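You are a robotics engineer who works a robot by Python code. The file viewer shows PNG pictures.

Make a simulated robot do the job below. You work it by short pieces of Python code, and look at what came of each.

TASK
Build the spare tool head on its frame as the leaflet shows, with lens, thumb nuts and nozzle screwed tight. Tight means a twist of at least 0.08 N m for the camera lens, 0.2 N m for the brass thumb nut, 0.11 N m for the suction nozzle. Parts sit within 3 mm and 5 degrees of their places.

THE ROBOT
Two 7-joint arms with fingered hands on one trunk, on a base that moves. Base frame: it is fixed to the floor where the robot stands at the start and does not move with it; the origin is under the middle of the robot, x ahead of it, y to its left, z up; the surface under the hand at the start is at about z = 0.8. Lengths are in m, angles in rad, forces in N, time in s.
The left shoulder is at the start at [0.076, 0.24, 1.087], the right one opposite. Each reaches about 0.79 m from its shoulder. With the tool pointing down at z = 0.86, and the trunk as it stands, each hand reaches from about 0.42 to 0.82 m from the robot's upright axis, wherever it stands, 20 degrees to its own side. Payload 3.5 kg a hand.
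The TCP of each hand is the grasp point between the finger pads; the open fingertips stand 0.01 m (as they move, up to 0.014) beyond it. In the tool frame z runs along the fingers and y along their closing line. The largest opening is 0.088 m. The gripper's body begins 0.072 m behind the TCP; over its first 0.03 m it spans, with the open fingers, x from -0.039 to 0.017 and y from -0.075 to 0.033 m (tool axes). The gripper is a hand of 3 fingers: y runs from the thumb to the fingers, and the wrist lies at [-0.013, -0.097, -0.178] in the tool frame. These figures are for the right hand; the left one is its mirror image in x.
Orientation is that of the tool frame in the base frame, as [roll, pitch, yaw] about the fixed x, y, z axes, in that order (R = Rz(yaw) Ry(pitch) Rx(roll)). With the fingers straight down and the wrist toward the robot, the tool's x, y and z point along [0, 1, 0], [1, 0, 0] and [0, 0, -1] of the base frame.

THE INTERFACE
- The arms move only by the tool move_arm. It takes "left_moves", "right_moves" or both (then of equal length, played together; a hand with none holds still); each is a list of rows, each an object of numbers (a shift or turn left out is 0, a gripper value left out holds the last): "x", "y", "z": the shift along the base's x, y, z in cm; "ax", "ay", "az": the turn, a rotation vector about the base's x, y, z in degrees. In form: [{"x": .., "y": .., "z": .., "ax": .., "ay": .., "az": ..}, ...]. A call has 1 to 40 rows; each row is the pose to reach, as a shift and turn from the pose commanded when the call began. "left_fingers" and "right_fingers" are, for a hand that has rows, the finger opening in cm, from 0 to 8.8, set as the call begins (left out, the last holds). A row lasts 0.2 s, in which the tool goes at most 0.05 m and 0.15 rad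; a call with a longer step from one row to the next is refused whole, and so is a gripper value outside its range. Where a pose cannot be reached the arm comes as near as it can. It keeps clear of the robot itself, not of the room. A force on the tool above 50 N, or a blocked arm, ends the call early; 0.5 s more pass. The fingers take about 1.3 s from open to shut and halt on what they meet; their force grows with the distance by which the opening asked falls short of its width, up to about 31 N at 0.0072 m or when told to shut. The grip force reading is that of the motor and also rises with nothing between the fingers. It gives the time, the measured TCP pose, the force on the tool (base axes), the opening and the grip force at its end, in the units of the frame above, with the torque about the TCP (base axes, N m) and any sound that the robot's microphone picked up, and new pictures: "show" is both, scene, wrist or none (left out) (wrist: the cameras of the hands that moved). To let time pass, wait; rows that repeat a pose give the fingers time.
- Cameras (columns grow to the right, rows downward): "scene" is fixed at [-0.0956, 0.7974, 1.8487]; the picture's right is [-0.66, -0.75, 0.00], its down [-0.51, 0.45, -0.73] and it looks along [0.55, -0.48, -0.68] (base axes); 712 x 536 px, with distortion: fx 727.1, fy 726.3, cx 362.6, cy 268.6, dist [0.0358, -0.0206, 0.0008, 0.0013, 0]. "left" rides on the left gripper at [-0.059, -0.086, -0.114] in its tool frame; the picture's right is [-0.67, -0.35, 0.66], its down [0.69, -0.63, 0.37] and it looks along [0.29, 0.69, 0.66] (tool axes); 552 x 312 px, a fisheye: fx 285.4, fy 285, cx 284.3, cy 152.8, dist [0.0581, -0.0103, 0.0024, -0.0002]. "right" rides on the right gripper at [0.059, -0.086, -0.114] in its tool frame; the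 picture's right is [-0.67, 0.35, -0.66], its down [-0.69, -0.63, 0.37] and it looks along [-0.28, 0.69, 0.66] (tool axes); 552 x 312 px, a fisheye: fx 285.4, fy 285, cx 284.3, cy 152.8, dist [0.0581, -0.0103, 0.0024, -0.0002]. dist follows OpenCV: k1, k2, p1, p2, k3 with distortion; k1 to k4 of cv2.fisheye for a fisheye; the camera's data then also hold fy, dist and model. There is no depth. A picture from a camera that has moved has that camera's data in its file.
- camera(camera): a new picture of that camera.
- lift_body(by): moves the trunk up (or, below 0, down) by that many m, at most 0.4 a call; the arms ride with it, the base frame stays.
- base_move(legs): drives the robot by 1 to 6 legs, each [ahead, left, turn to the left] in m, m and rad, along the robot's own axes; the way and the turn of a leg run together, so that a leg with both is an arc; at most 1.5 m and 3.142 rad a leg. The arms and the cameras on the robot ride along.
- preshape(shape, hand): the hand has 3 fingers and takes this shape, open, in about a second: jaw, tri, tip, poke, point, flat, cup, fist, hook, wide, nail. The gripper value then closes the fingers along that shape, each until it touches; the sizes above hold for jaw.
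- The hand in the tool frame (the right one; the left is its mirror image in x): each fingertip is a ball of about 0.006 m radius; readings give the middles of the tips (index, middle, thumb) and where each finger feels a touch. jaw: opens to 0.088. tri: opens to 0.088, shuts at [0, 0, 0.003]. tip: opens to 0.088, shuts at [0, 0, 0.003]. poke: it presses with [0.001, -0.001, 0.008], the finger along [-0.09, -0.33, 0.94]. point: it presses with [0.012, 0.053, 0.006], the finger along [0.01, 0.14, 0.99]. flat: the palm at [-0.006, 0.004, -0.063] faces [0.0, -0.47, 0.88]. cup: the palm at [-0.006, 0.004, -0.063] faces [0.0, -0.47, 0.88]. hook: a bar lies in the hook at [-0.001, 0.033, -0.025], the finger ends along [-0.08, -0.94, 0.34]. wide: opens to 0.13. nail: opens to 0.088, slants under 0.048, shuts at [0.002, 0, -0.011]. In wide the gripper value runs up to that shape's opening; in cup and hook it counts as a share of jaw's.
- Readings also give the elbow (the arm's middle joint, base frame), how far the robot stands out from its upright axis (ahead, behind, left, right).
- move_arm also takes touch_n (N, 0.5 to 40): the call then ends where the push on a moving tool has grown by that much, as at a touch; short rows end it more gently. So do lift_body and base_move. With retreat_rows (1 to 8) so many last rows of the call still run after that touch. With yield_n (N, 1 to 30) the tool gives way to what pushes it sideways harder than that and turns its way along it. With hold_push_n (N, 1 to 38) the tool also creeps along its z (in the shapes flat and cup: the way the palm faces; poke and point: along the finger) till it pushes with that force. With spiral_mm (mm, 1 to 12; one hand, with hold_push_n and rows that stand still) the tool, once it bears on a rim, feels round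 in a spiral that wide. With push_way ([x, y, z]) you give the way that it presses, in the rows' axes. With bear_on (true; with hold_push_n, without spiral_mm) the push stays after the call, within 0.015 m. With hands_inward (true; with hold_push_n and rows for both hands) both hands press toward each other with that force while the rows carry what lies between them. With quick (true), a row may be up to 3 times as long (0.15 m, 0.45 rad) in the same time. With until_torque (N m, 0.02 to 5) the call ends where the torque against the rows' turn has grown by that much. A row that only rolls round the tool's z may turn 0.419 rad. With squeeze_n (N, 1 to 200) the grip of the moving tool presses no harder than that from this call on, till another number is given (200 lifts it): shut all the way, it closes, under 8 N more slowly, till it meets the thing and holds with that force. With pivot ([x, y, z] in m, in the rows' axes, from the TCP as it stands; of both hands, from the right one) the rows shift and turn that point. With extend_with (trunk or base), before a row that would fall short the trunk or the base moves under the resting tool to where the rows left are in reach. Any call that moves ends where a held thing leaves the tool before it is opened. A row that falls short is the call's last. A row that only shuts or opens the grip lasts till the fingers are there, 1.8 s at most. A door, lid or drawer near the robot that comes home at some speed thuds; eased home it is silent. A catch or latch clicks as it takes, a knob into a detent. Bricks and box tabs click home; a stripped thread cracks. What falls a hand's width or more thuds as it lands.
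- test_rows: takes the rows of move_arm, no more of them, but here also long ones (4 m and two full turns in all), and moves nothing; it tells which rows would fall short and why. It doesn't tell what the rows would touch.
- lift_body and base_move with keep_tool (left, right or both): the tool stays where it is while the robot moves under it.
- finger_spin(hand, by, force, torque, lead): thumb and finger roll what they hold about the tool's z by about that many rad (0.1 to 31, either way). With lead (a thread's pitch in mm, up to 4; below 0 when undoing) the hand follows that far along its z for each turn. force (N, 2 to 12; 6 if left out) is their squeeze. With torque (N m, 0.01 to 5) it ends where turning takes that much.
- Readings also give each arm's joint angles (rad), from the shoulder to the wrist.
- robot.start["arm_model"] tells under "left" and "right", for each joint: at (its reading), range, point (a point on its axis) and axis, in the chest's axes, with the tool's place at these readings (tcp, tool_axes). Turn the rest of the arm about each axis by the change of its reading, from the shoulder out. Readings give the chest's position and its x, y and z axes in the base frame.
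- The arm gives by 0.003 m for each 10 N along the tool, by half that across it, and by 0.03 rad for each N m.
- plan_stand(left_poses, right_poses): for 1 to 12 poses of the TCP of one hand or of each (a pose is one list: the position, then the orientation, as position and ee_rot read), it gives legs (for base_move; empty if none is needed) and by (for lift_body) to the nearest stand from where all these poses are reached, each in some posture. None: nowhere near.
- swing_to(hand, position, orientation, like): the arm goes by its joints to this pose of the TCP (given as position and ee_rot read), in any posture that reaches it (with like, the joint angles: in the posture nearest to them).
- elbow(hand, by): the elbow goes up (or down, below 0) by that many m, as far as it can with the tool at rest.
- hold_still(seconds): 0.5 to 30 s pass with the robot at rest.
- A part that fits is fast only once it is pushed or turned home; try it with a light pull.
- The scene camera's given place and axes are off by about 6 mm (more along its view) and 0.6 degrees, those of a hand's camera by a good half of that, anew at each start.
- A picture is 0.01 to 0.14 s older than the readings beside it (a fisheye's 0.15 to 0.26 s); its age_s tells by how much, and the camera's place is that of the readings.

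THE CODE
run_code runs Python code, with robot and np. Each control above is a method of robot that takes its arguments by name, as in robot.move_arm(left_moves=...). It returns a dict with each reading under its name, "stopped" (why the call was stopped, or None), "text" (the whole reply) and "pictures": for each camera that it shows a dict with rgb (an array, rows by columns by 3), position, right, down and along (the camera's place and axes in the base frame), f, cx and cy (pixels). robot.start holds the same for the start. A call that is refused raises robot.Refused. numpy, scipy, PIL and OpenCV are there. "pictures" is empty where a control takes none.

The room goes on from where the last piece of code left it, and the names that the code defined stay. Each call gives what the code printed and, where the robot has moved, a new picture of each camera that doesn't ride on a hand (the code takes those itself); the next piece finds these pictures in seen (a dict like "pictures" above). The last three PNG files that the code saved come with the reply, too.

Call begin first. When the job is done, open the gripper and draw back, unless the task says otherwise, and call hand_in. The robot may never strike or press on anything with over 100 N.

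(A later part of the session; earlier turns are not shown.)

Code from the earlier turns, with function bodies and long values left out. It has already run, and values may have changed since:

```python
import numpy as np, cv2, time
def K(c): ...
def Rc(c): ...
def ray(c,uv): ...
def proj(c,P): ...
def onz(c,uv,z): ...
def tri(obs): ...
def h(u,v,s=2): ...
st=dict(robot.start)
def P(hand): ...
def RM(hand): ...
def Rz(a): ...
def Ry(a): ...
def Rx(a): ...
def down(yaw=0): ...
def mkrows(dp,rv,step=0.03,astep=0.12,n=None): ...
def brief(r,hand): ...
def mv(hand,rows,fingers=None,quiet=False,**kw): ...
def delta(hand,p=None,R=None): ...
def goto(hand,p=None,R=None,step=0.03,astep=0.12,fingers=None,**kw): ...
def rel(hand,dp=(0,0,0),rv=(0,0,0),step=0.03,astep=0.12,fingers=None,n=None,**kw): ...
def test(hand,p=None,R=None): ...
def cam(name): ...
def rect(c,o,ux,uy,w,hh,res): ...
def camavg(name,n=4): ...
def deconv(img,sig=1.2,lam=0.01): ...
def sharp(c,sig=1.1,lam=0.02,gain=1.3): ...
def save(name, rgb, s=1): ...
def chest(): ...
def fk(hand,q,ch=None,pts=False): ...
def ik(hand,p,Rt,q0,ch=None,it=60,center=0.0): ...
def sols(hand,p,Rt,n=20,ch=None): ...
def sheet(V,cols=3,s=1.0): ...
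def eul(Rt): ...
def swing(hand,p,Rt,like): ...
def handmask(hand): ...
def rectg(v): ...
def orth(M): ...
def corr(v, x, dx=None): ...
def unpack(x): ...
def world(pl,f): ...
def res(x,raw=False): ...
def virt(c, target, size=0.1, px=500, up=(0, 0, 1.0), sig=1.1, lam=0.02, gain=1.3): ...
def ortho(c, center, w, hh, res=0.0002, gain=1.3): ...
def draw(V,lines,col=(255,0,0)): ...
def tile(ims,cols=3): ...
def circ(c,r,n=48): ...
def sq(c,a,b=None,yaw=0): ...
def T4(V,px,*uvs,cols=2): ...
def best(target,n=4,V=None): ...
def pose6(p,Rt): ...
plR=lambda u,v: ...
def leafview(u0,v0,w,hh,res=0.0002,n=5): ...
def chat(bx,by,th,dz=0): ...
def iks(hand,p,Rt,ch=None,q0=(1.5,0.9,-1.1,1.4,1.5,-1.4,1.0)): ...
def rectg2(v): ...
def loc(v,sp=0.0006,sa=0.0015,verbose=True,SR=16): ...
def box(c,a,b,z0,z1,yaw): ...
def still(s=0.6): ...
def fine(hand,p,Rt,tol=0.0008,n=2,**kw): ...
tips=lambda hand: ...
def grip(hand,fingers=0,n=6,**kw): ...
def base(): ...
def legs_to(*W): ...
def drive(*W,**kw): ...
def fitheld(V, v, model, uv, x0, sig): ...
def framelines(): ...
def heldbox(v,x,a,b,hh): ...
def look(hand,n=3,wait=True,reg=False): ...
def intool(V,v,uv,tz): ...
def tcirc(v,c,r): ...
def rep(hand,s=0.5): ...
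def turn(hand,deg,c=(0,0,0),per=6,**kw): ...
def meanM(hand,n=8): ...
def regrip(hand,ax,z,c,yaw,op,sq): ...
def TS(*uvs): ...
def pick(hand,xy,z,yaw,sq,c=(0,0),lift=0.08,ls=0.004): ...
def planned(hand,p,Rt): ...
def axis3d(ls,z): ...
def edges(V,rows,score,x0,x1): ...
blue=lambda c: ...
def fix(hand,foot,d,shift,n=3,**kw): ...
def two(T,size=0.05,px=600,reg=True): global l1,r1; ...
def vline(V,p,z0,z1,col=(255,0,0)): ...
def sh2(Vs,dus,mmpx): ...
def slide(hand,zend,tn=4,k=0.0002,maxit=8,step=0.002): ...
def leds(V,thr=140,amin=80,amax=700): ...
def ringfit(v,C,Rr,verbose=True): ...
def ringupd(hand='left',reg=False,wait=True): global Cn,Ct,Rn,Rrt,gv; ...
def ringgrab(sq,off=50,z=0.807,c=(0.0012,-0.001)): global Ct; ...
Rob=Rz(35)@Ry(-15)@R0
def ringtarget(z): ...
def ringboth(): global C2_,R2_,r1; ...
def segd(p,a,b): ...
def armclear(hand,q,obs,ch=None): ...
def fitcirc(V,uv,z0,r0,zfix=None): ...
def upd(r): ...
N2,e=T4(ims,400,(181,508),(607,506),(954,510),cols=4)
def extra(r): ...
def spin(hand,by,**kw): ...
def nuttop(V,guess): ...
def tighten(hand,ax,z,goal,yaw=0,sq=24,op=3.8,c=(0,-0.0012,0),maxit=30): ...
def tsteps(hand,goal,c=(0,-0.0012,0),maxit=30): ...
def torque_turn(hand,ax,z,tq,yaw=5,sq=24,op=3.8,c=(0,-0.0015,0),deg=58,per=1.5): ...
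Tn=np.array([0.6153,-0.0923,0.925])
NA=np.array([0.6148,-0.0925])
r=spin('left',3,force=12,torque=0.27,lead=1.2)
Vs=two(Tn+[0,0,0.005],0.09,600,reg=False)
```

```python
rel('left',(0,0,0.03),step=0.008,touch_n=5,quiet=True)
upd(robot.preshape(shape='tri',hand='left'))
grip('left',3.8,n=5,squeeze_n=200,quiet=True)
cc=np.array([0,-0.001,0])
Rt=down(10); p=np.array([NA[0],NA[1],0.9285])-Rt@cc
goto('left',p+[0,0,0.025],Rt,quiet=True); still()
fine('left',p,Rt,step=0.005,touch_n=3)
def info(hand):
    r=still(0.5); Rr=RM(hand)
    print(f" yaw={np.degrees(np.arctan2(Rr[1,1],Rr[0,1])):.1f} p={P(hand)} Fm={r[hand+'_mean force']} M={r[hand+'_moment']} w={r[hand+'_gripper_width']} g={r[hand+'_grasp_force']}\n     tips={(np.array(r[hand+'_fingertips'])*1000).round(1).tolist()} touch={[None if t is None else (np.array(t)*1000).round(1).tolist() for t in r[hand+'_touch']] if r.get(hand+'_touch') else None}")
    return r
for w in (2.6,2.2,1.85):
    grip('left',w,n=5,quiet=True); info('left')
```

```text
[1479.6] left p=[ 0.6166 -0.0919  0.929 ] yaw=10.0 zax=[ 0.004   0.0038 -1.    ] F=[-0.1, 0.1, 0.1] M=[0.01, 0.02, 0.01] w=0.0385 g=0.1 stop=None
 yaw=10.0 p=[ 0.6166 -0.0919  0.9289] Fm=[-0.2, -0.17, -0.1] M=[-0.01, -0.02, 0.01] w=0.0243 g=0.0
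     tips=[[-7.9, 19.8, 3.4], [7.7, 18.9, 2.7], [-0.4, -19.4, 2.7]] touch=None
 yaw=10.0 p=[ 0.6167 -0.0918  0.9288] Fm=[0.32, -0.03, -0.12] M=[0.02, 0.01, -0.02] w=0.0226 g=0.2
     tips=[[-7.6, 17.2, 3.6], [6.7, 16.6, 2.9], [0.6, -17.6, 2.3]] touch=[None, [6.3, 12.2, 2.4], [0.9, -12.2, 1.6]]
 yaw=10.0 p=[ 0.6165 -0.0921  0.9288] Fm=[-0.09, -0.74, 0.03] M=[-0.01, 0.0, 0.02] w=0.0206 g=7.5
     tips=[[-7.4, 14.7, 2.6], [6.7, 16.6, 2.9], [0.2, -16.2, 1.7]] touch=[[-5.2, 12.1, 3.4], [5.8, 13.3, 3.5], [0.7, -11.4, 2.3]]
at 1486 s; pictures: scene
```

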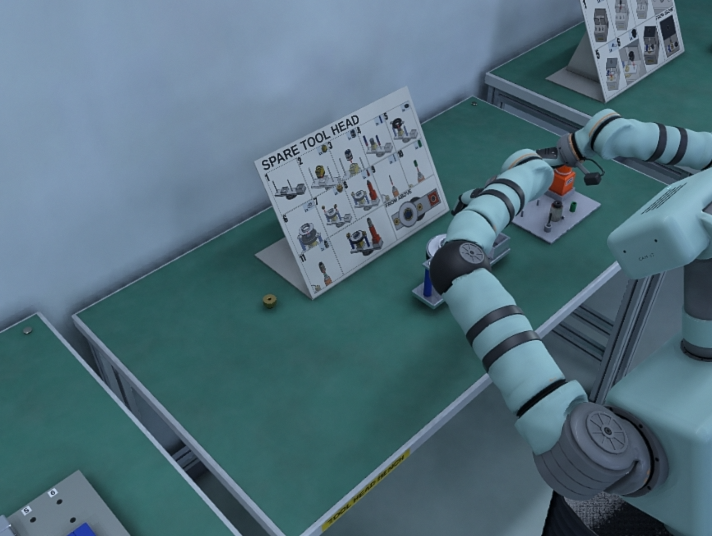

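```python
grip('left',1.5,n=5,quiet=True); info('left')
cc=np.array([0.0008,0.0,0])
for i in range(8):
    r=turn('left',-5,cc,per=2.5); r=info('left')
    if r['left_moment'][2]>0.28 or abs(r['left_fingertips'][2][0])>0.009: break
```

```text
yaw=10.1 p=[ 0.6166 -0.0922  0.9288] Fm=[-0.06, -1.22, -0.27] M=[0.02, -0.02, 0.02] w=0.0193 g=13.2
     tips=[[-6.4, 13.6, 3.0], [6.1, 16.1, 3.0], [0.2, -16.2, 1.7]] touch=[[-5.3, 10.0, 2.5], [5.7, 12.8, 3.0], [0.5, -12.3, 1.8]]
turn -5 M [-0.01, 0.0, 0.06] F [-0.3, -2.4, -0.1] stop None []
 yaw=5.1 p=[ 0.6168 -0.0919  0.9288] Fm=[-0.76, -2.27, 0.11] M=[-0.01, 0.03, 0.05] w=0.0178 g=14.7
     tips=[[-7.5, 14.3, 2.9], [8.5, 14.6, 3.2], [-0.8, -16.8, 1.9]] touch=[[-6.0, 11.0, 2.8], [6.9, 12.4, 2.7], [-0.6, -11.7, 2.5]]
turn -5 M [0.0, 0.01, 0.12] F [-1.0, -0.9, 0.2] stop None []
 yaw=0.0 p=[ 0.6152 -0.0941  0.93  ] Fm=[-0.09, -1.16, 0.3] M=[-0.05, 0.01, 0.13] w=0.0183 g=15.8
     tips=[[-8.1, 13.8, 2.4], [7.8, 16.4, 2.8], [-0.8, -16.8, 1.9]] touch=[[-5.5, 11.3, 3.2], [6.5, 13.1, 2.7], [0.7, -11.6, 1.7]]
turn -5 M [0.01, -0.03, 0.15] F [-0.2, -0.9, 0.1] stop None []
 yaw=-4.9 p=[ 0.6154 -0.093   0.9302] Fm=[-0.07, -0.12, -0.02] M=[0.01, -0.03, 0.1] w=0.0182 g=13.1
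     tips=[[-8.1, 13.8, 2.4], [7.4, 16.2, 3.1], [-0.7, -16.0, 2.1]] touch=[[-5.0, 12.2, 3.2], [5.7, 12.7, 2.8], [-0.5, -11.3, 2.6]]
turn -5 M [-0.01, 0.03, 0.19] F [-2.1, 1.6, 0.3] stop None []
 yaw=-10.0 p=[ 0.6157 -0.0934  0.9303] Fm=[-1.89, 1.18, -0.28] M=[-0.02, -0.01, 0.14] w=0.0182 g=12.4
     tips=[[-6.6, 14.1, 2.2], [7.4, 16.2, 3.1], [-0.7, -16.0, 2.1]] touch=[[-5.1, 10.6, 3.3], [6.8, 13.0, 3.7], [0.3, -12.5, 1.4]]
turn -5 M [0.02, 0.01, 0.16] F [-0.7, -2.3, 0.2] stop None []
 yaw=-14.9 p=[ 0.615  -0.0933  0.9295] Fm=[-0.79, -2.22, -0.19] M=[0.0, 0.02, 0.12] w=0.0182 g=12.8
     tips=[[-6.6, 14.1, 2.2], [7.4, 16.2, 3.1], [-0.7, -16.0, 2.1]] touch=[[-4.4, 11.2, 2.6], [5.9, 12.9, 3.2], [0.8, -12.0, 1.5]]
turn -5 M [-0.02, 0.02, 0.15] F [-1.8, -2.7, 0.2] stop None []
 yaw=-19.8 p=[ 0.6148 -0.0934  0.9297] Fm=[-1.71, -2.64, 0.38] M=[0.0, -0.02, 0.15] w=0.0181 g=12.8
     tips=[[-6.6, 14.1, 2.2], [7.4, 16.2, 3.1], [-0.8, -15.4, 2.5]] touch=[[-4.7, 10.5, 3.4], [5.4, 12.8, 3.6], [0.6, -11.8, 1.2]]
turn -5 M [0.01, -0.02, 0.18] F [-5.0, -3.4, 0.2] stop None []
 yaw=-24.7 p=[ 0.6142 -0.0947  0.9296] Fm=[-4.77, -2.84, -0.13] M=[0.0, -0.02, 0.18] w=0.0182 g=14.0
     tips=[[-8.0, 12.3, 3.3], [7.8, 16.0, 2.4], [-1.0, -15.8, 1.4]] touch=[[-4.7, 9.8, 2.6], [7.2, 12.7, 3.1], [-0.5, -12.5, 1.5]]
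turn -5 M [-0.01, 0.01, 0.2] F [-3.8, -3.1, 0.4] stop None []
 yaw=-29.8 p=[ 0.6142 -0.0942  0.9296] Fm=[-4.81, -2.3, -0.28] M=[-0.02, 0.0, 0.23] w=0.0181 g=13.3
     tips=[[-7.8, 13.4, 3.4], [8.2, 14.8, 3.3], [-1.6, -14.6, 2.4]] touch=[[-4.9, 9.9, 3.3], [6.7, 11.2, 2.1], [-0.8, -12.5, 2.2]]
at 1498 s; pictures: scene
```

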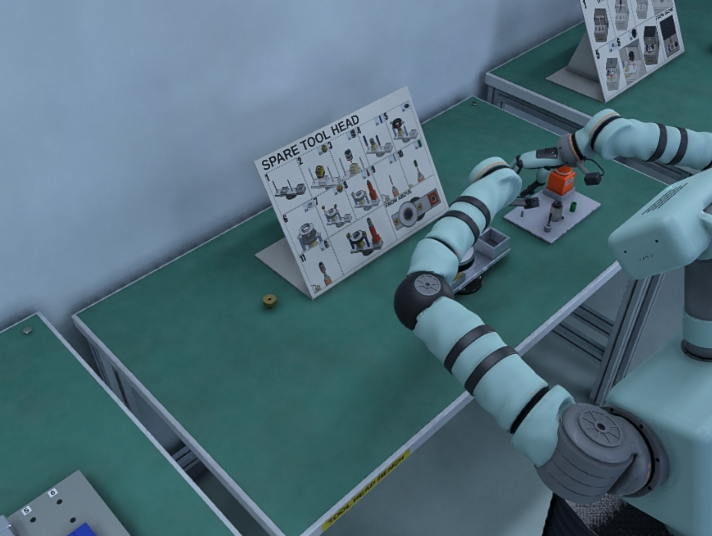

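```python
def tstep(hand,deg,c,k=0.00015):
    F=np.array(st[hand+'_mean force']); d=F[:2]*k if np.hypot(*F[:2])>2 else np.zeros(2)
    n=2; rows=[dict(x=float(d[0]*100*i/n),y=float(d[1]*100*i/n),az=float(deg*i/n)) for i in range(1,n+1)]
    pv=[float(x) for x in RM(hand)@np.array(c,float)]
    r=mv(hand,rows,quiet=True,pivot=pv); m0=r[hand+'_moment'][2]
    r=info(hand); print('     Mz',m0,r[hand+'_moment'][2]); return (m0+r[hand+'_moment'][2])/2
for i in range(8):
    m=tstep('left',-5,cc)
    if m>0.275 or abs(st['left_fingertips'][2][0])>0.008: break
```

```text
yaw=-34.9 p=[ 0.6131 -0.0956  0.9296] Fm=[-5.1, -4.56, -0.25] M=[-0.03, 0.02, 0.11] w=0.0188 g=15.9
     tips=[[-8.0, 13.2, 2.8], [7.4, 15.7, 3.3], [-1.6, -14.6, 2.4]] touch=[[-4.8, 9.6, 3.1], [7.0, 12.4, 3.4], [0.3, -12.5, 2.2]]
     Mz 0.1 0.11
 yaw=-39.9 p=[ 0.6114 -0.0953  0.9286] Fm=[-5.32, -5.31, 0.44] M=[-0.02, 0.0, 0.06] w=0.0189 g=14.8
     tips=[[-8.2, 12.2, 2.2], [6.8, 17.1, 3.3], [-1.2, -14.0, 2.2]] touch=[[-4.0, 8.7, 2.5], [7.1, 13.2, 3.4], [0.7, -11.1, 1.8]]
     Mz 0.08 0.06
 yaw=-44.7 p=[ 0.6107 -0.0965  0.9296] Fm=[-5.86, -4.71, -0.19] M=[-0.04, 0.01, 0.09] w=0.0181 g=12.0
     tips=[[-6.8, 9.6, 1.9], [5.6, 15.9, 2.7], [-2.0, -14.9, 2.0]] touch=[[-2.9, 7.3, 1.9], [6.6, 12.7, 2.8], [1.1, -10.8, 2.5]]
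     Mz 0.12 0.09
 yaw=-50.2 p=[ 0.6105 -0.0965  0.9291] Fm=[-7.12, -5.54, -0.11] M=[-0.03, 0.02, 0.03] w=0.0168 g=11.8
     tips=[[-6.1, 7.9, 1.9], [5.6, 15.9, 2.7], [-1.4, -12.9, 1.9]] touch=[[-2.1, 6.3, 2.5], [6.9, 12.9, 2.5], [1.3, -10.1, 1.7]]
     Mz 0.08 0.03
 yaw=-55.0 p=[ 0.6085 -0.097   0.9292] Fm=[-8.16, -3.82, -0.03] M=[0.01, 0.02, 0.06] w=0.0174 g=10.8
     tips=[[-5.5, 6.9, 0.9], [6.9, 15.0, 3.4], [-1.4, -12.9, 1.9]] touch=[[-1.8, 5.4, 1.7], [6.4, 11.8, 3.2], [0.9, -10.0, 2.7]]
     Mz 0.07 0.06
 yaw=-60.2 p=[ 0.6074 -0.0978  0.9289] Fm=[-5.71, -2.36, -0.21] M=[-0.02, -0.02, 0.07] w=0.018 g=12.3
     tips=[[-6.9, 8.3, 0.9], [6.7, 14.2, 3.4], [-1.4, -12.9, 1.9]] touch=[None, [8.2, 10.7, 2.9], [0.8, -9.8, 1.1]]
     Mz 0.04 0.07
 yaw=-65.2 p=[ 0.6081 -0.0971  0.9301] Fm=[-3.69, -2.13, 0.19] M=[0.0, 0.0, 0.03] w=0.0149 g=1.6
     tips=[[-6.7, 11.1, 2.9], [6.7, 14.2, 3.4], [-2.6, -14.3, 1.8]] touch=[None, [6.4, 10.2, 3.6], [-0.1, -9.8, 1.6]]
     Mz -0.02 0.03
 yaw=-70.1 p=[ 0.6084 -0.0969  0.9298] Fm=[-3.37, -0.49, 0.7] M=[0.03, -0.02, 0.03] w=0.0143 g=0.3
     tips=[[-6.9, 12.2, 4.2], [6.9, 14.6, 3.4], [-2.4, -14.6, 2.9]] touch=[None, [7.9, 10.2, 4.1], [-0.1, -11.4, 3.0]]
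     Mz 0.02 0.03
at 1509 s; pictures: scene
```

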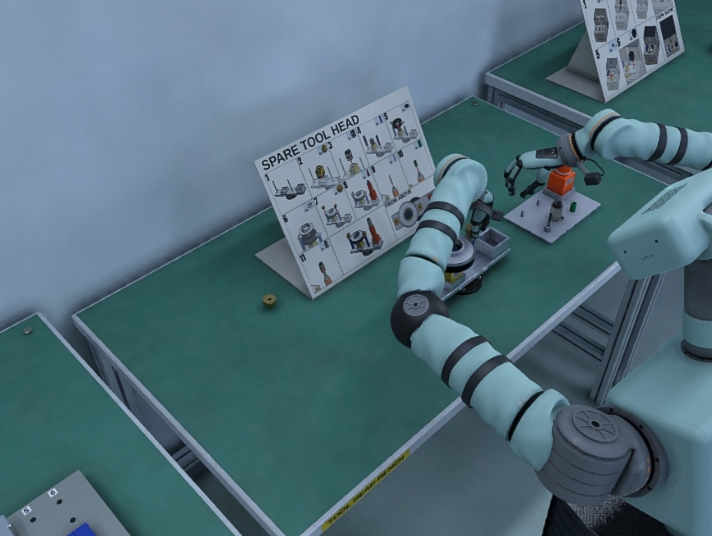

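```python
from scipy.optimize import least_squares
def tcentre(hand,n=5,rad=0.0128):
    Ts=[];Fp=[]
    for i in range(n):
        r=still(0.5); t=r.get(hand+'_touch') or [None]*3
        Ts.append([x if x is not None else [np.nan]*3 for x in t]); Fp.append(r[hand+'_fingertips'])
    Tm=np.nanmean(np.array(Ts,float),0); Fp=np.mean(Fp,0); ok=~np.isnan(Tm[:,0])
    s=least_squares(lambda c:np.r_[np.linalg.norm(Tm[ok,:2]-c,axis=1)-rad,0.05*c],[0,0]).x
    s2=least_squares(lambda c:np.r_[np.linalg.norm(Fp[:,:2]-c[:2],axis=1)-c[2]],[0,0,0.017]).x
    w=P(hand)+RM(hand)@np.r_[s,0]; w2=P(hand)+RM(hand)@np.r_[s2[:2],0]
    print('  touch',(Tm*1000).round(1).tolist(),'c',(s*1000).round(1),'world',w[:2],'| tips c',(s2*1000).round(1),w2[:2],'F',r[hand+'_mean force'],'g',r[hand+'_grasp_force'])
    return w[:2],w2[:2]
grip('left',3.8,n=5,quiet=True)
NA=np.array([0.6162,-0.0910])
for yaw in (-45,-5):
    fine('left',(NA[0],NA[1],0.9285),down(yaw),step=0.005,touch_n=4)
    grip('left',1.75,n=6,quiet=True); tcentre('left')
    grip('left',3.8,n=5,quiet=True)
```

```text
[1515.1] left p=[ 0.6156 -0.0918  0.9271] yaw=-45.1 zax=[ 0.0018 -0.0047 -1.    ] F=[0.0, 0.2, 0.7] M=[0.0, -0.01, -0.03] w=0.0363 g=0.1 stop=None
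  touch [[-6.2, 10.8, 3.0], [5.9, 11.9, 3.2], [0.0, -12.8, 2.2]] c [0.8 0. ] world [ 0.6166 -0.0906] | tips c [ 0.8  0.  17.1] [ 0.6166 -0.0905] F [0.21, -0.24, -0.28] g 9.3
[1526.2] left p=[ 0.6168 -0.0904  0.9267] yaw=-5.3 zax=[-0.0037 -0.0007 -1.    ] F=[-0.8, 0.1, 1.0] M=[0.01, 0.03, 0.01] w=0.038 g=0.1 stop=None
  touch [[-6.0, 10.8, 3.1], [5.8, 10.4, 3.2], [0.3, -14.1, 2.2]] c [-0.4 -1. ] world [ 0.6156 -0.0908] | tips c [ 0.6 -1.2 16.8] [ 0.6155 -0.0898] F [-1.14, -0.28, -0.31] g 10.3
at 1533 s; pictures: scene
```

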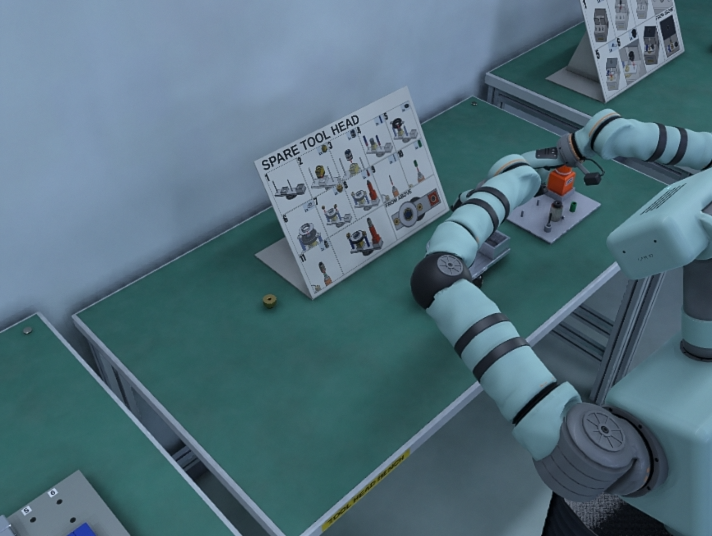

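```python
NA=np.array([0.6161,-0.0906])
def yawof(hand): Rr=RM(hand); return np.degrees(np.arctan2(Rr[1,1],Rr[0,1]))
def Max(hand,ax,r): 
    d=P(hand)[:2]-ax; F=np.array(r[hand+'_ft_force']); return r[hand+'_moment'][2]+d[0]*F[1]-d[1]*F[0]
def pstep(hand,ax,deg,g=0.7,c=(0,-0.0003,0)):
    tgt=np.r_[ax,0]-down(yawof(hand)+deg)@np.array(c); d=(tgt-P(hand))[:2]*g
    n=2; rows=[dict(x=float(d[0]*100*i/n),y=float(d[1]*100*i/n),az=float(deg*i/n)) for i in range(1,n+1)]
    r=mv(hand,rows,quiet=True); m0=Max(hand,ax,r)
    r=info(hand); m1=Max(hand,ax,r); print('     Maxis %.3f %.3f'%(m0,m1)); return (m0+m1)/2
fine('left',(NA[0]+0.0003,NA[1],0.9280),down(0),step=0.005,touch_n=4)
grip('left',1.75,n=6,quiet=True); grip('left',0.9,n=5,quiet=True); info('left')
for i in range(10):
    m=pstep('left',NA,-4)
    if m>0.265 or abs(st['left_fingertips'][2][0])>0.006 or np.hypot(*st['left_mean force'][:2])>10: break
```

```text
[1536.6] left p=[ 0.6177 -0.0938  0.9269] yaw=0.4 zax=[-0.0056  0.003  -1.    ] F=[-0.2, 0.1, -0.8] M=[-0.01, 0.01, 0.01] w=0.0371 g=0.0 stop=None
 yaw=0.4 p=[ 0.6155 -0.0911  0.9281] Fm=[-1.58, 1.02, 0.19] M=[0.03, -0.03, 0.02] w=0.0159 g=19.3
     tips=[[-8.1, 13.7, 3.2], [7.8, 13.3, 2.9], [0.2, -16.5, 2.4]] touch=[[-5.9, 11.9, 3.1], [6.7, 11.1, 3.6], [0.5, -13.6, 2.5]]
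 yaw=-3.4 p=[ 0.6154 -0.091   0.9274] Fm=[-1.35, -0.68, -0.01] M=[0.03, -0.01, 0.05] w=0.0142 g=24.2
     tips=[[-9.1, 12.9, 2.5], [7.1, 13.0, 2.4], [-0.1, -15.8, 2.1]] touch=[[-7.2, 11.6, 3.3], [6.9, 11.2, 2.8], [-0.9, -12.9, 1.4]]
     Maxis 0.060 0.051
 yaw=-7.8 p=[ 0.6158 -0.091   0.9275] Fm=[-3.35, -1.96, -0.25] M=[-0.02, 0.03, 0.03] w=0.0142 g=23.6
     tips=[[-8.1, 12.6, 3.0], [9.6, 13.1, 3.4], [-1.5, -16.1, 3.0]] touch=[[-6.2, 10.1, 3.1], [7.1, 9.9, 2.8], [-1.8, -13.2, 2.7]]
     Maxis 0.070 0.029
 yaw=-11.3 p=[ 0.6183 -0.0911  0.928 ] Fm=[-1.99, -1.65, 0.14] M=[0.0, 0.03, 0.19] w=0.0146 g=26.0
     tips=[[-8.1, 13.1, 3.4], [5.5, 13.4, 2.9], [-1.9, -16.9, 2.7]] touch=[[-6.5, 11.1, 3.0], [5.1, 9.5, 2.9], [-2.2, -14.2, 2.8]]
     Maxis 0.080 0.185
 yaw=-15.2 p=[ 0.6168 -0.0909  0.928 ] Fm=[-1.17, -2.08, 0.09] M=[0.03, 0.01, 0.23] w=0.0147 g=25.6
     tips=[[-7.7, 12.9, 2.5], [6.9, 13.0, 3.1], [-2.2, -16.7, 2.3]] touch=[[-6.5, 10.9, 3.7], [6.7, 10.8, 2.7], [-2.0, -13.5, 2.2]]
     Maxis 0.228 0.228
 yaw=-19.1 p=[ 0.6165 -0.0921  0.9276] Fm=[0.89, -4.73, 0.9] M=[-0.01, -0.06, 0.21] w=0.0154 g=27.4
     tips=[[-6.7, 13.7, 3.0], [6.8, 14.9, 3.3], [-0.8, -16.9, 2.0]] touch=[[-4.2, 11.4, 2.9], [4.6, 11.8, 3.6], [0.2, -13.8, 2.5]]
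     Maxis 0.269 0.209
 yaw=-23.1 p=[ 0.6215 -0.0885  0.9281] Fm=[15.22, -6.43, 1.59] M=[-0.02, 0.03, 0.03] w=0.0066 g=10.9
     tips=[[-7.5, 12.1, 4.2], [5.2, 9.9, 3.3], [7.8, 10.3, -8.1]] touch=[[-8.4, 9.1, 4.2], None, [6.1, 7.9, -2.5]]
     Maxis -0.033 -0.040
at 1549 s; pictures: scene
```

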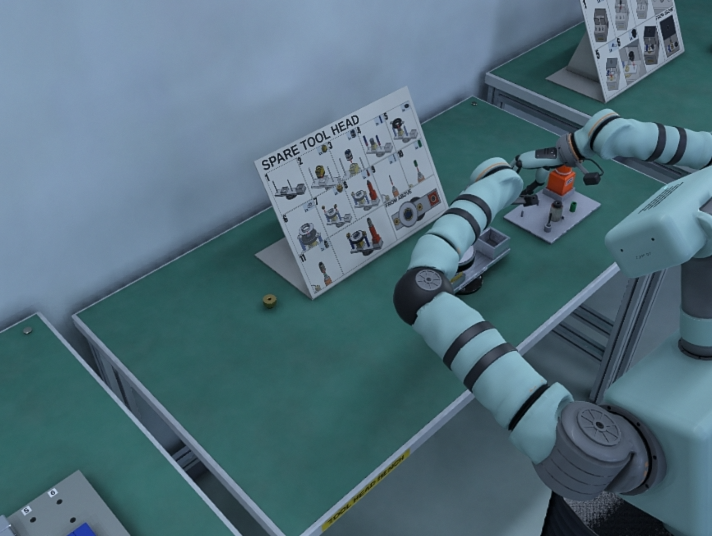

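```python
for i in range(5):
    F=np.array(st['left_mean force']); 
    if np.hypot(*F[:2])<2: break
    d=F[:2]/np.hypot(*F[:2])*0.004
    rel('left',(d[0],d[1],0.002),n=3,quiet=True); r=info('left')
r=rel('left',(0,0,0.03),step=0.005,touch_n=5); 
grip('left',3.8,n=5,quiet=True); info('left')
Vs=two(Tn+[0,0,0.005],0.07,600,reg=False)
save('a.png',tile(Vs,2),1)
```

```text
yaw=-23.6 p=[ 0.626  -0.0886  0.9303] Fm=[15.77, 2.44, 6.33] M=[0.0, 0.01, -0.01] w=0.0062 g=0.5
     tips=[[-6.6, 10.5, 4.4], [6.9, 10.8, 3.7], [7.3, 6.5, -4.8]] touch=[[-6.2, 5.1, 3.9], None, [4.4, 2.3, -2.3]]
 yaw=-23.7 p=[ 0.6267 -0.0892  0.9319] Fm=[12.31, 2.4, 3.01] M=[0.02, 0.0, -0.04] w=0.0051 g=0.5
     tips=[[-8.0, 7.6, 2.9], [7.5, 9.0, 3.4], [6.1, 4.4, -3.8]] touch=[[-6.8, 2.9, 3.7], None, [3.0, 1.3, -1.6]]
 yaw=-23.4 p=[ 0.6381 -0.0856  0.9356] Fm=[18.46, 1.21, 3.87] M=[0.04, 0.04, -0.03] w=0.0101 g=0.1
     tips=[[-7.0, 9.8, 2.8], [8.3, 10.1, 2.9], [1.0, -4.1, -0.7]] touch=[None, None, [-2.9, -8.8, 1.8]]
 yaw=-23.4 p=[ 0.6415 -0.0852  0.9366] Fm=[24.83, -1.06, 2.7] M=[0.0, -0.06, -0.03] w=0.0128 g=0.0
     tips=[[-7.0, 9.8, 2.8], [8.3, 10.1, 2.9], [-1.7, -9.2, 1.2]] touch=[None, None, [-4.9, -13.7, 3.5]]
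 yaw=-23.6 p=[ 0.6368 -0.0888  0.9395] Fm=[0.09, 1.07, -0.07] M=[0.01, 0.02, -0.01] w=0.0089 g=0.1
     tips=[[-7.0, 9.8, 2.8], [8.3, 10.1, 2.9], [-0.4, -3.1, -0.1]] touch=[None, None, [-4.2, -7.4, 6.5]]
[1558.5] left p=[ 0.6373 -0.0887  0.9689] yaw=-23.6 zax=[-0.0009  0.0069 -1.    ] F=[0.2, 0.1, -1.7] M=[0.02, 0.03, 0.02] w=0.0086 g=0.0 stop=None
   > left joints allow a turn about the tool's z of: [1.222, -0.873]
 yaw=-23.6 p=[ 0.6373 -0.0886  0.9686] Fm=[0.1, -0.2, 0.12] M=[-0.03, 0.0, 0.01] w=0.0373 g=0.1
     tips=[[-7.0, 25.5, 2.9], [8.5, 25.1, 2.8], [0.7, -25.8, 2.6]] touch=None
at 1561 s; pictures: scene, a.png
```

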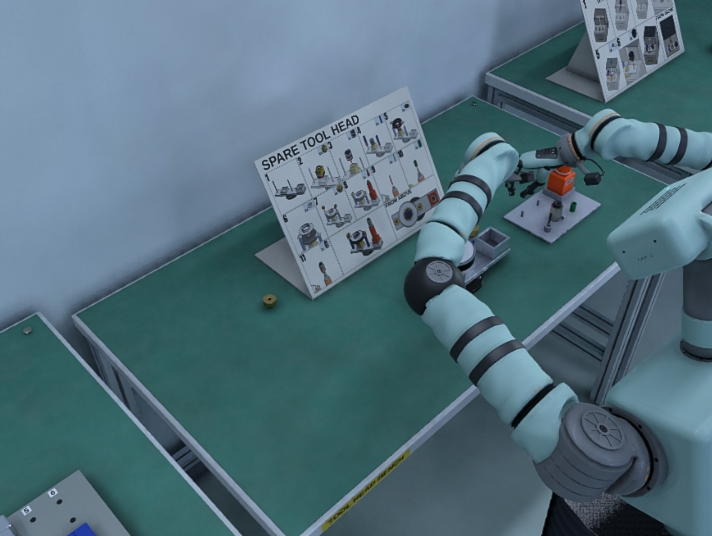

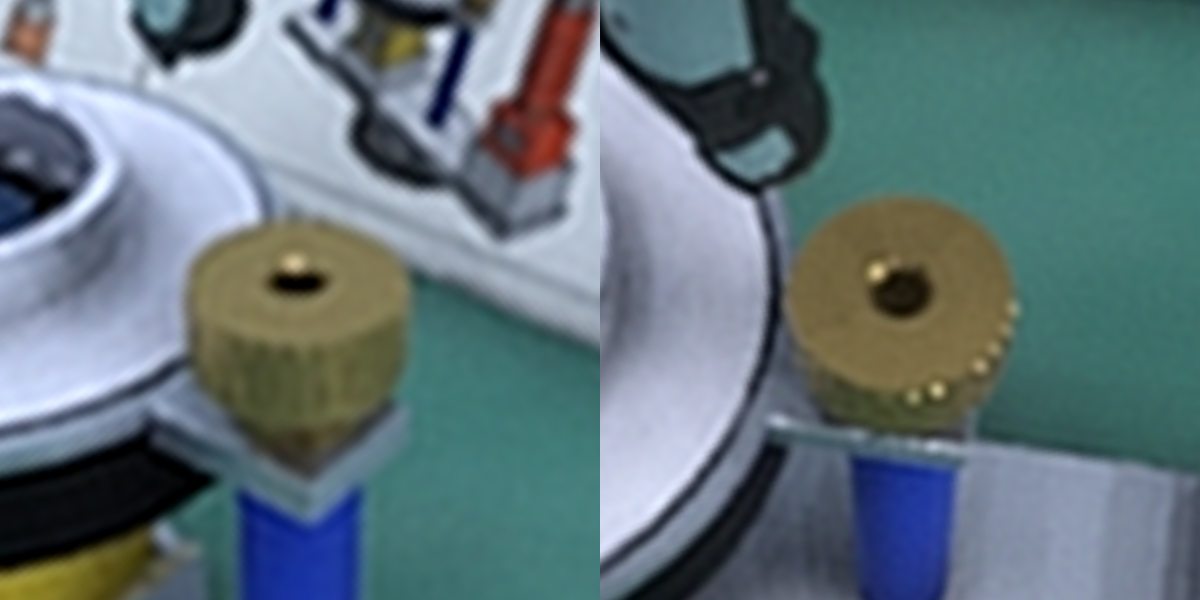

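```python
def twist(hand,ax,z,yaw,ask,tq,deg=27,per=3,op=3.8,pre=1.75,c=(0,-0.0005,0)):
    Rt=down(yaw); p=np.array([ax[0],ax[1],z])-Rt@np.array(c)
    fine(hand,p,Rt,step=0.005,touch_n=4,n=3)
    grip(hand,pre,n=6,quiet=True,squeeze_n=200); w,w2=tcentre(hand,3)
    ct=RM(hand).T@(np.r_[(w+w2)/2,P(hand)[2]]-P(hand))
    if abs(ct[0])>0.0016 or abs(ct[1])>0.002:
        print('off centre, released',ct); grip(hand,op,n=5,quiet=True); return None,(w+w2)/2
    r=grip(hand,ask,n=4,quiet=True); print('  grip',r[hand+'_grasp_force'],r[hand+'_moment'],r[hand+'_ft_force'])
    y0=yawof(hand)
    r=turn(hand,-deg,(ct[0]*0.5,ct[1]*0.5,0),per=per,until_torque=tq)
    print('  turned',round(y0-yawof(hand),1),'Maxis',round(Max(hand,np.array(ax[:2]),r),3),'g',r[hand+'_grasp_force'],'p',P(hand),'tips',(np.array(r[hand+'_fingertips'])*1000).round(1).tolist())
    if abs(r[hand+'_fingertips'][2][1]+0.016)<0.005:
        r2=grip(hand,op,n=5,quiet=True); print('  released',r2[hand+'_ft_force'])
    else: print('  THUMB SLIPPED')
    return r,(w+w2)/2
goto('left',(NA[0],NA[1],0.955),down(-5),quiet=True); still()
r,w=twist('left',NA,0.9262,-5,1.15,0.26)
```

```text
[1568.2] left p=[ 0.6175 -0.09    0.9278] yaw=-5.1 zax=[-0.0021  0.0062 -1.    ] F=[-0.2, -0.6, -0.2] M=[0.02, 0.0, -0.03] w=0.0373 g=0.0 stop=None
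  touch [[-5.3, 10.0, 3.1], [6.3, 9.9, 3.0], [-0.1, -14.0, 2.6]] c [ 0.4 -1.3] world [ 0.6172 -0.0899] | tips c [ 0.4 -1.3 17.1] [ 0.6172 -0.0899] F [-2.23, -0.5, -0.19] g 8.3
  grip 15.9 [-0.05, 0.0, 0.06] [-2.1, 1.6, 1.1]
turn -27 M [-0.05, 0.0, 0.06] F [4.9, 4.9, -0.4] stop None []
  turned 26.5 Maxis 0.08 g 18.3 p [ 0.6217 -0.089   0.9258] tips [[-6.6, 13.1, 3.4], [7.8, 7.8, 0.8], [10.2, -7.7, -1.5]]
  THUMB SLIPPED
at 1576 s; pictures: scene
```

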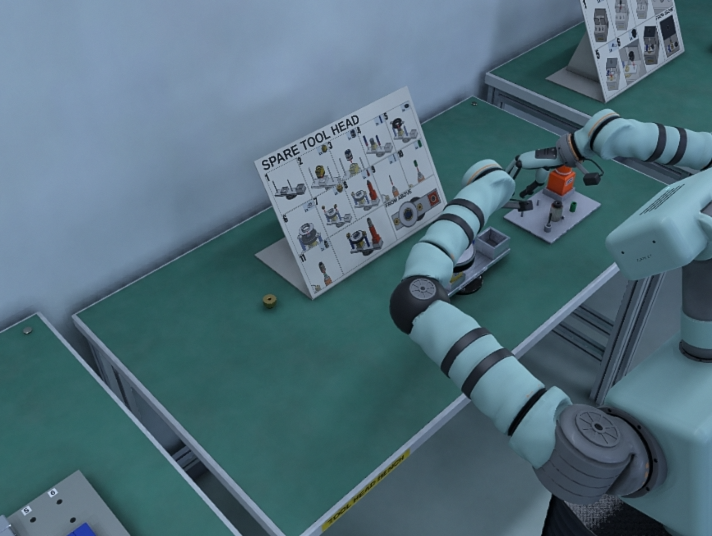

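```python
grip('left',3.8,n=5,quiet=True); info('left')
def twist2(hand,ax,z,yaw,ask,goal,steps=(5,4,3,2,2,2,2,2,2,2,2),op=3.8,pre=1.75,c=(0,-0.0005,0),rad=0.0128,g=0.5):
    ax=np.array(ax[:2],float)
    for k in range(3):
        Rt=down(yaw); p=np.array([ax[0],ax[1],z])-Rt@np.array(c)
        fine(hand,p,Rt,step=0.005,touch_n=4,n=3)
        grip(hand,pre,n=6,quiet=True,squeeze_n=200); w,w2=tcentre(hand,3,rad); w=(w+w2)/2
        ct=RM(hand).T@(np.r_[w,P(hand)[2]]-P(hand))
        if abs(ct[0])<0.0012 and abs(ct[1])<0.002: break
        print('off centre',ct); grip(hand,op,n=5,quiet=True); ax=(ax+w)/2
    else: return None
    ax=w
    r=grip(hand,ask,n=4,quiet=True); print('  grip',r[hand+'_grasp_force'],r[hand+'_moment'],r[hand+'_ft_force'])
    y0=yawof(hand); th0=np.array(r[hand+'_fingertips'][2]); log=[]
    for dg in steps:
        tgt=np.r_[ax,0]-down(yawof(hand)-dg)@np.r_[0,ct[1],0]; d=(tgt-P(hand))[:2]*g
        rows=[dict(x=float(d[0]*100*i/2),y=float(d[1]*100*i/2),az=float(-dg*i/2)) for i in (1,2)]
        r=mv(hand,rows,quiet=True); ms=[Max(hand,ax,r)]
        if ms[0]>goal-0.06: r=still(0.5); ms.append(Max(hand,ax,r))
        off=RM(hand).T@(np.r_[ax,P(hand)[2]]-P(hand)); th=np.array(r[hand+'_fingertips'][2])
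        print(f"  {y0-yawof(hand):5.1f} M={np.round(ms,3)} g={r[hand+'_grasp_force']} F={r[hand+'_ft_force']} off={(off[:2]*1000).round(1)} thumb={(th*1000).round(1)}")
        log+=ms
        if np.mean(ms)>=goal and len(ms)>1: print('  goal'); break
        if abs(off[0])>0.0022 or abs(th[1]-th0[1])>0.003: print('  drifting'); break
    if abs(th[1]-th0[1])<0.012:
        r2=grip(hand,op,n=5,quiet=True); print('  released',r2[hand+'_ft_force'])
    else: print('  THUMB SLIPPED')
    return ax,log
res=twist2('left',(0.6166,-0.0903),0.9275,-5,0.8,0.24)
```

```text
yaw=-31.6 p=[ 0.6209 -0.0883  0.9253] Fm=[-0.18, -0.04, -0.05] M=[0.01, 0.03, -0.02] w=0.0395 g=0.1
     tips=[[-6.9, 25.2, 2.7], [6.8, 25.0, 2.8], [-0.6, -25.9, 1.6]] touch=None
[1583.8] left p=[ 0.6172 -0.0916  0.9277] yaw=-5.0 zax=[ 0.0002 -0.004  -1.    ] F=[-0.2, 0.4, -0.2] M=[0.01, 0.02, 0.0] w=0.0395 g=0.1 stop=None
  touch [[-5.7, 9.0, 3.2], [5.7, 9.9, 4.1], [-0.2, -15.0, 2.9]] c [ 0.8 -2. ] world [ 0.6152 -0.0905] | tips c [-0.4 -1.6 16.8] [ 0.6155 -0.0918] F [0.55, -0.28, 1.74] g 1.5
  grip 20.6 [0.0, -0.1, -0.13] [-1.6, -3.9, 1.3]
    5.1 M=[-0.07] g=24.3 F=[-3.0, -4.1, 0.4] off=[ 1.2 -1.6] thumb=[ -2.1 -16.4   2. ]
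    9.1 M=[0.009] g=22.1 F=[-1.2, -7.6, 1.0] off=[ 0.8 -1.6] thumb=[ -2.1 -16.4   1.8]
   11.9 M=[-0.006] g=22.7 F=[-2.9, -8.5, -0.1] off=[ 0.8 -1.7] thumb=[ -2.2 -16.8   1.2]
   13.7 M=[0.174] g=24.4 F=[-3.4, -3.8, 1.7] off=[-1.4 -1.9] thumb=[ -2.8 -18.1   2.9]
   15.4 M=[-0.057] g=22.3 F=[5.8, -1.3, 0.8] off=[-3.4 -3.3] thumb=[  8.5 -13.8   1.5]
  drifting
  released [0.2, -0.2, -0.4]
at 1596 s; pictures: scene
```

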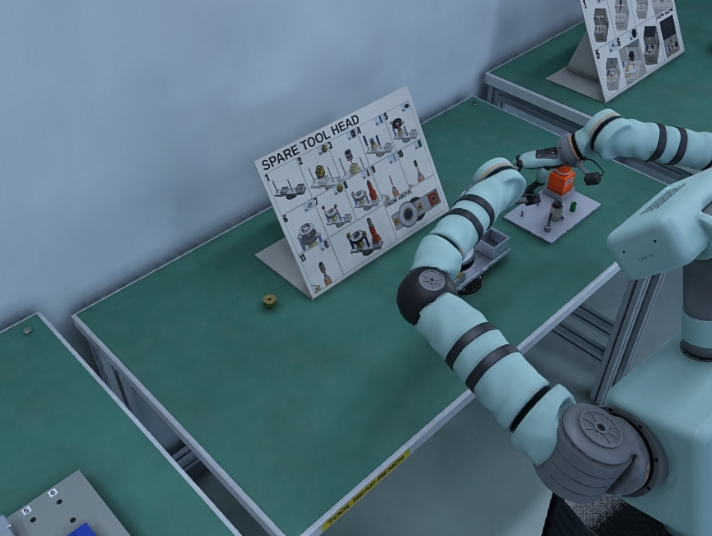

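```python
rel('left',(0,0,0.045),step=0.008,touch_n=5,quiet=True)
def side(hand,yaw,tilt=90):
    # tool z along heading 'yaw' (deg), dipping (90-tilt) deg; closing line level; camera on top
    z=np.array([np.cos(np.radians(yaw))*np.sin(np.radians(tilt)),np.sin(np.radians(yaw))*np.sin(np.radians(tilt)),-np.cos(np.radians(tilt))])
    up=np.array([0,0,1.]); x=up-z*(up@z); x/=np.linalg.norm(x)
    if hand=='left': x=-x
    return np.c_[x,np.cross(z,x),z]
print(side('right',90).round(2)); print(side('left',-90).round(2))
print(st['chest position'],st['right_joint angles'],st['left_joint angles'])
print([ (j['range']) for j in robot.start['arm_model']['right']['joints']] if 'joints' in robot.start['arm_model']['right'] else robot.start['arm_model']['right'].keys())
```

```text
[[ 0.  1.  0.]
 [ 0. -0.  1.]
 [ 1.  0. -0.]]
[[-0.  1.  0.]
 [ 0.  0. -1.]
 [-1.  0. -0.]]
[0.069, 0.0004, 1.0169] [1.529, 1.454, -0.853, 1.925, 1.792, -1.047, 0.609] [2.094, 0.52, -1.232, 1.321, 1.735, -1.583, 1.412]
dict_keys(['at', 'range', 'point', 'axis', 'slides', 'tcp', 'tool_axes'])
at 1599 s; pictures: scene
```

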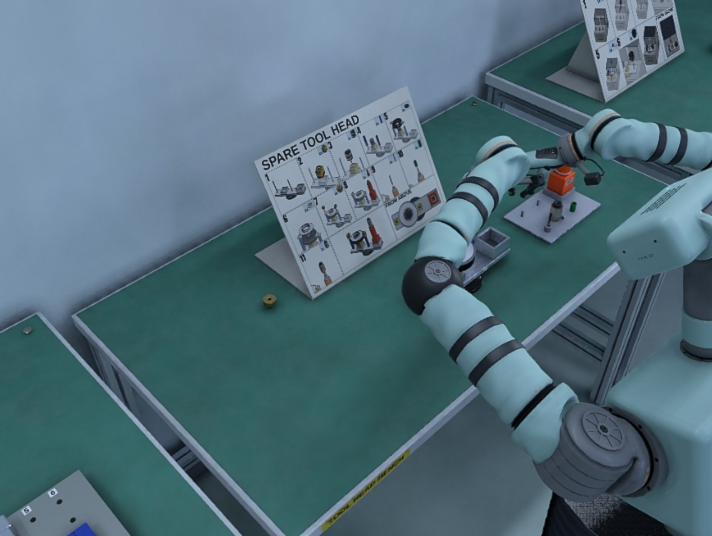

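```python
print(np.round(robot.start['arm_model']['right']['range'],2))
pn=np.array([0.6162,-0.0908,0.927])
for tilt in (90,75):
  for yaw in (110,90,70,50):
    for q0 in ((1.5,1.4,-0.85,1.9,1.8,-1.0,0.6),(0.8,0.8,-0.5,1.5,0.5,0,0)):
        print(tilt,yaw,iks('right',pn,side('right',yaw,tilt),None,q0))
```

```text
[[-1.15  2.97]
 [-0.4   2.57]
 [-2.57  2.57]
 [ 0.03  2.51]
 [-2.86  2.86]
 [-2.86  2.86]
 [-3.    3.  ]]
90 110 (array([ 0.95,  0.34,  0.16,  1.45,  2.07, -1.5 ,  1.  ]), np.float64(0.0), np.float64(0.74), array([ 0.33, -0.3 ,  0.79]))
90 110 (array([ 1.73,  1.15, -1.73,  1.48,  0.48,  0.88,  2.21]), np.float64(0.0), np.float64(0.79), array([ 0.36, -0.43,  1.04]))
90 90 (array([ 0.83,  0.8 , -0.34,  1.79,  1.75, -0.51,  1.08]), np.float64(0.0), np.float64(0.72), array([ 0.29, -0.42,  0.83]))
90 90 (array([ 0.84,  0.81, -0.35,  1.79,  1.75, -0.5 ,  1.08]), np.float64(0.0), np.float64(0.72), array([ 0.29, -0.42,  0.83]))
90 70 (array([ 0.67,  0.37, -0.08,  2.02,  0.85, -0.83,  1.68]), np.float64(0.0), np.float64(0.49), array([ 0.25, -0.32,  0.75]))
90 70 (array([ 0.67,  0.29, -0.03,  2.02,  0.89, -0.89,  1.6 ]), np.float64(0.0), np.float64(0.49), array([ 0.25, -0.3 ,  0.74]))
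90 50 (array([ 0.62,  0.06, -0.1 ,  2.13,  0.21, -0.97,  1.93]), np.float64(0.0), np.float64(0.38), array([ 0.22, -0.23,  0.72]))
90 50 (array([ 0.62,  0.05, -0.1 ,  2.13,  0.22, -0.97,  1.93]), np.float64(0.0), np.float64(0.38), array([ 0.22, -0.23,  0.72]))
75 110 (array([ 1.01,  0.53, -0.02,  1.5 ,  2.03, -1.44,  0.99]), np.float64(0.0), np.float64(0.84), array([ 0.34, -0.34,  0.83]))
75 110 (array([ 1.01,  0.55, -0.05,  1.5 ,  2.04, -1.41,  0.98]), np.float64(0.0), np.float64(0.82), array([ 0.34, -0.35,  0.83]))
75 90 (array([ 1.19,  1.19, -0.85,  1.85,  1.6 , -0.28,  1.34]), np.float64(0.0), np.float64(0.66), array([ 0.31, -0.47,  0.96]))
75 90 (array([ 0.94,  0.9 , -0.38,  1.84,  1.56, -0.71,  1.34]), np.float64(0.0), np.float64(0.68), array([ 0.31, -0.43,  0.87]))
75 70 (array([ 0.78,  0.46, -0.1 ,  2.06,  0.91, -1.18,  1.82]), np.float64(0.0), np.float64(0.45), array([ 0.28, -0.34,  0.77]))
75 70 (array([ 0.77,  0.32, -0.01,  2.06,  0.93, -1.28,  1.71]), np.float64(0.0), np.float64(0.45), array([ 0.28, -0.3 ,  0.76]))
75 50 (array([ 0.74,  0.09, -0.09,  2.17,  0.38, -1.42,  1.96]), np.float64(0.0), np.float64(0.34), array([ 0.26, -0.24,  0.74]))
75 50 (array([ 0.74,  0.09, -0.09,  2.17,  0.38, -1.42,  1.95]), np.float64(0.0), np.float64(0.34), array([ 0.26, -0.24,  0.74]))
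at 1599 s; pictures: none, as the robot has not moved
```

```python
def family(hand,p,Rt,ch=None,n=60,seed=0):
    rs=np.random.RandomState(seed); out=[]
    for i in range(n):
        q0=np.array([1.2,0.9,-0.8,1.7,1.5,-0.8,1.0])+rs.randn(7)*[0.4,0.5,0.6,0.2,0.7,0.4,0.7]
        q,e,m=ik(hand,np.array(p,float),Rt,q0,ch)
        if e<1e-3 and m>0.25 and q[5]<0: out.append((fk(hand,q,ch,True)[2][3],q))
    out.sort(key=lambda t:t[0][2]); return out
cp,cR=chest()
for dz in (0,0.1,0.2):
  for yaw in (100,82):
    fam=family('right',pn,side('right',yaw,80),chat(0,0,0,dz),n=30)
    print('dz',dz,'yaw',yaw)
    last=0
    for e,q in fam:
        if e[2]-last>0.05: print('   ',e.round(2),q.round(2)); last=e[2]
```

```text
dz 0 yaw 100
    [ 0.31 -0.31  0.79] [ 0.9   0.37  0.13  1.66  1.77 -1.41  1.13]
    [ 0.31 -0.4   0.84] [ 0.93  0.75 -0.25  1.66  1.96 -0.92  0.98]
    [ 0.32 -0.44  0.89] [ 1.03  0.98 -0.55  1.67  2.2  -0.62  0.77]
    [ 0.32 -0.46  0.94] [ 1.19  1.13 -0.84  1.68  2.58 -0.44  0.43]
dz 0 yaw 82
    [ 0.28 -0.26  0.75] [ 0.81  0.15  0.2   1.93  1.29 -1.38  1.34]
    [ 0.29 -0.39  0.8 ] [ 0.8   0.66 -0.18  1.93  1.25 -0.85  1.55]
    [ 0.3  -0.45  0.87] [ 0.91  0.96 -0.48  1.93  1.1  -0.51  1.78]
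dz 0.1 yaw 100
    [ 0.28 -0.3   0.86] [ 0.78  0.29  0.11  1.52  1.8  -1.32  0.8 ]
    [ 0.29 -0.39  0.91] [ 0.82  0.69 -0.35  1.53  2.11 -0.82  0.6 ]
    [ 0.3  -0.43  0.96] [ 0.94  0.9  -0.66  1.53  2.47 -0.57  0.31]
dz 0.1 yaw 82
    [ 0.23 -0.23  0.83] [ 0.66  0.02  0.25  1.79  1.32 -1.25  0.96]
    [ 0.25 -0.39  0.88] [ 0.67  0.63 -0.29  1.79  1.31 -0.58  1.18]
    [ 0.27 -0.44  0.94] [ 0.8   0.89 -0.6   1.8   1.06 -0.26  1.52]
dz 0.2 yaw 100
    [ 0.26 -0.29  0.95] [ 0.73  0.24  0.1   1.26  1.9  -1.27  0.43]
    [ 0.29 -0.39  1.01] [ 0.83  0.69 -0.59  1.27  2.56 -0.73  0.03]
dz 0.2 yaw 82
    [ 0.21 -0.25  0.92] [ 0.56  0.06  0.18  1.54  1.49 -1.01  0.55]
    [ 0.24 -0.38  0.97] [ 0.64  0.62 -0.46  1.54  1.82 -0.32  0.46]
at 1599 s; pictures: none, as the robot has not moved
```

```python
for b in ((0,0,0),(0.06,0.03,0),(0.1,0.05,0),(0.08,0.15,-10)):
    print(b)
    for yaw in (10,-10,-30):
        print('  ',yaw,iks('left',(N2[0],N2[1],0.816),down(yaw),chat(*b),st['left_joint angles']))
```

```text
(0, 0, 0)
   10 (array([ 1.68,  0.62, -0.92,  0.45,  1.32, -1.17,  0.72]), np.float64(0.0), np.float64(0.42), array([0.43, 0.29, 0.99]))
   -10 (array([ 1.72,  0.56, -0.71,  0.19,  1.47, -1.1 ,  0.04]), np.float64(0.002), np.float64(0.16), array([0.43, 0.27, 1.01]))
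   -30 (array([ 1.63,  0.63, -0.63,  0.36,  1.66, -1.27, -0.26]), np.float64(0.0259), np.float64(0.32), array([0.42, 0.3 , 0.99]))
(0.06, 0.03, 0)
   10 (array([ 1.57,  0.9 , -1.07,  1.15,  1.36, -1.34,  1.23]), np.float64(0.0), np.float64(1.11), array([0.46, 0.4 , 0.99]))
   -10 (array([ 1.5 ,  0.91, -0.94,  1.1 ,  1.49, -1.21,  0.69]), np.float64(0.0), np.float64(1.07), array([0.45, 0.41, 0.98]))
   -30 (array([ 1.44,  0.82, -0.68,  0.94,  1.65, -1.31,  0.14]), np.float64(0.0), np.float64(0.91), array([0.46, 0.39, 0.96]))
(0.1, 0.05, 0)
   10 (array([ 1.56,  0.99, -1.14,  1.41,  1.36, -1.41,  1.45]), np.float64(0.0), np.float64(1.1), array([0.49, 0.44, 1.  ]))
   -10 (array([ 1.49,  1.02, -1.03,  1.38,  1.46, -1.22,  0.92]), np.float64(0.0), np.float64(1.13), array([0.48, 0.46, 0.99]))
   -30 (array([ 1.4 ,  0.97, -0.84,  1.26,  1.67, -1.23,  0.36]), np.float64(0.0), np.float64(1.2), array([0.48, 0.45, 0.97]))
(0.08, 0.15, -10)
   10 (array([ 1.57,  1.04, -1.18,  1.47,  1.38, -1.51,  1.67]), np.float64(0.0), np.float64(1.04), array([0.52, 0.48, 1.01]))
   -10 (array([ 1.5 ,  1.1 , -1.09,  1.47,  1.41, -1.28,  1.17]), np.float64(0.0), np.float64(1.04), array([0.51, 0.5 , 1.  ]))
   -30 (array([ 1.42,  1.09, -0.95,  1.39,  1.59, -1.17,  0.61]), np.float64(0.0), np.float64(1.12), array([0.51, 0.51, 0.98]))
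at 1599 s; pictures: none, as the robot has not moved
```

```python
goto('left',(0.62,-0.05,1.0),down(-10),quiet=True)
goto('left',(0.66,0.24,0.99),down(-10),quiet=True)
goto('right',(0.54,-0.22,1.02),Rob,quiet=True)
drive((0.08,0.03,0))
goto('left',(N2[0],N2[1],0.93),down(-10),quiet=True,touch_n=8)
fine('left',(N2[0],N2[1],0.86),down(-10),step=0.01,touch_n=5)
l1=look('left'); V=virt(l1,(N2[0],N2[1],0.815),0.07,600)
sc=look('scene',wait=False); Vsn=virt(sc,(N2[0],N2[1],0.815),0.07,600)
save('a.png',tile([draw(v,[circ((N2[0],N2[1],0.8198),0.013)]) for v in (V,Vsn)],2))
print(st['left_joint angles'])
```

```text
base [ 0.0833  0.0303 -0.006 ] stop None L [0.7446 0.264  0.9911] R [ 0.6231 -0.1913  1.0246] out [0.716, 0.253, 0.502, 0.574]
[1616.7] left p=[0.8117 0.2704 0.8598] yaw=-10.2 zax=[-0.0055  0.001  -1.    ] F=[-0.4, -0.2, -0.2] M=[0.0, 0.01, 0.02] w=0.0387 g=0.1 stop=None
[1.618, 1.058, -1.091, 1.283, 1.613, -1.248, 0.817]
at 1617 s; pictures: scene, a.png
```

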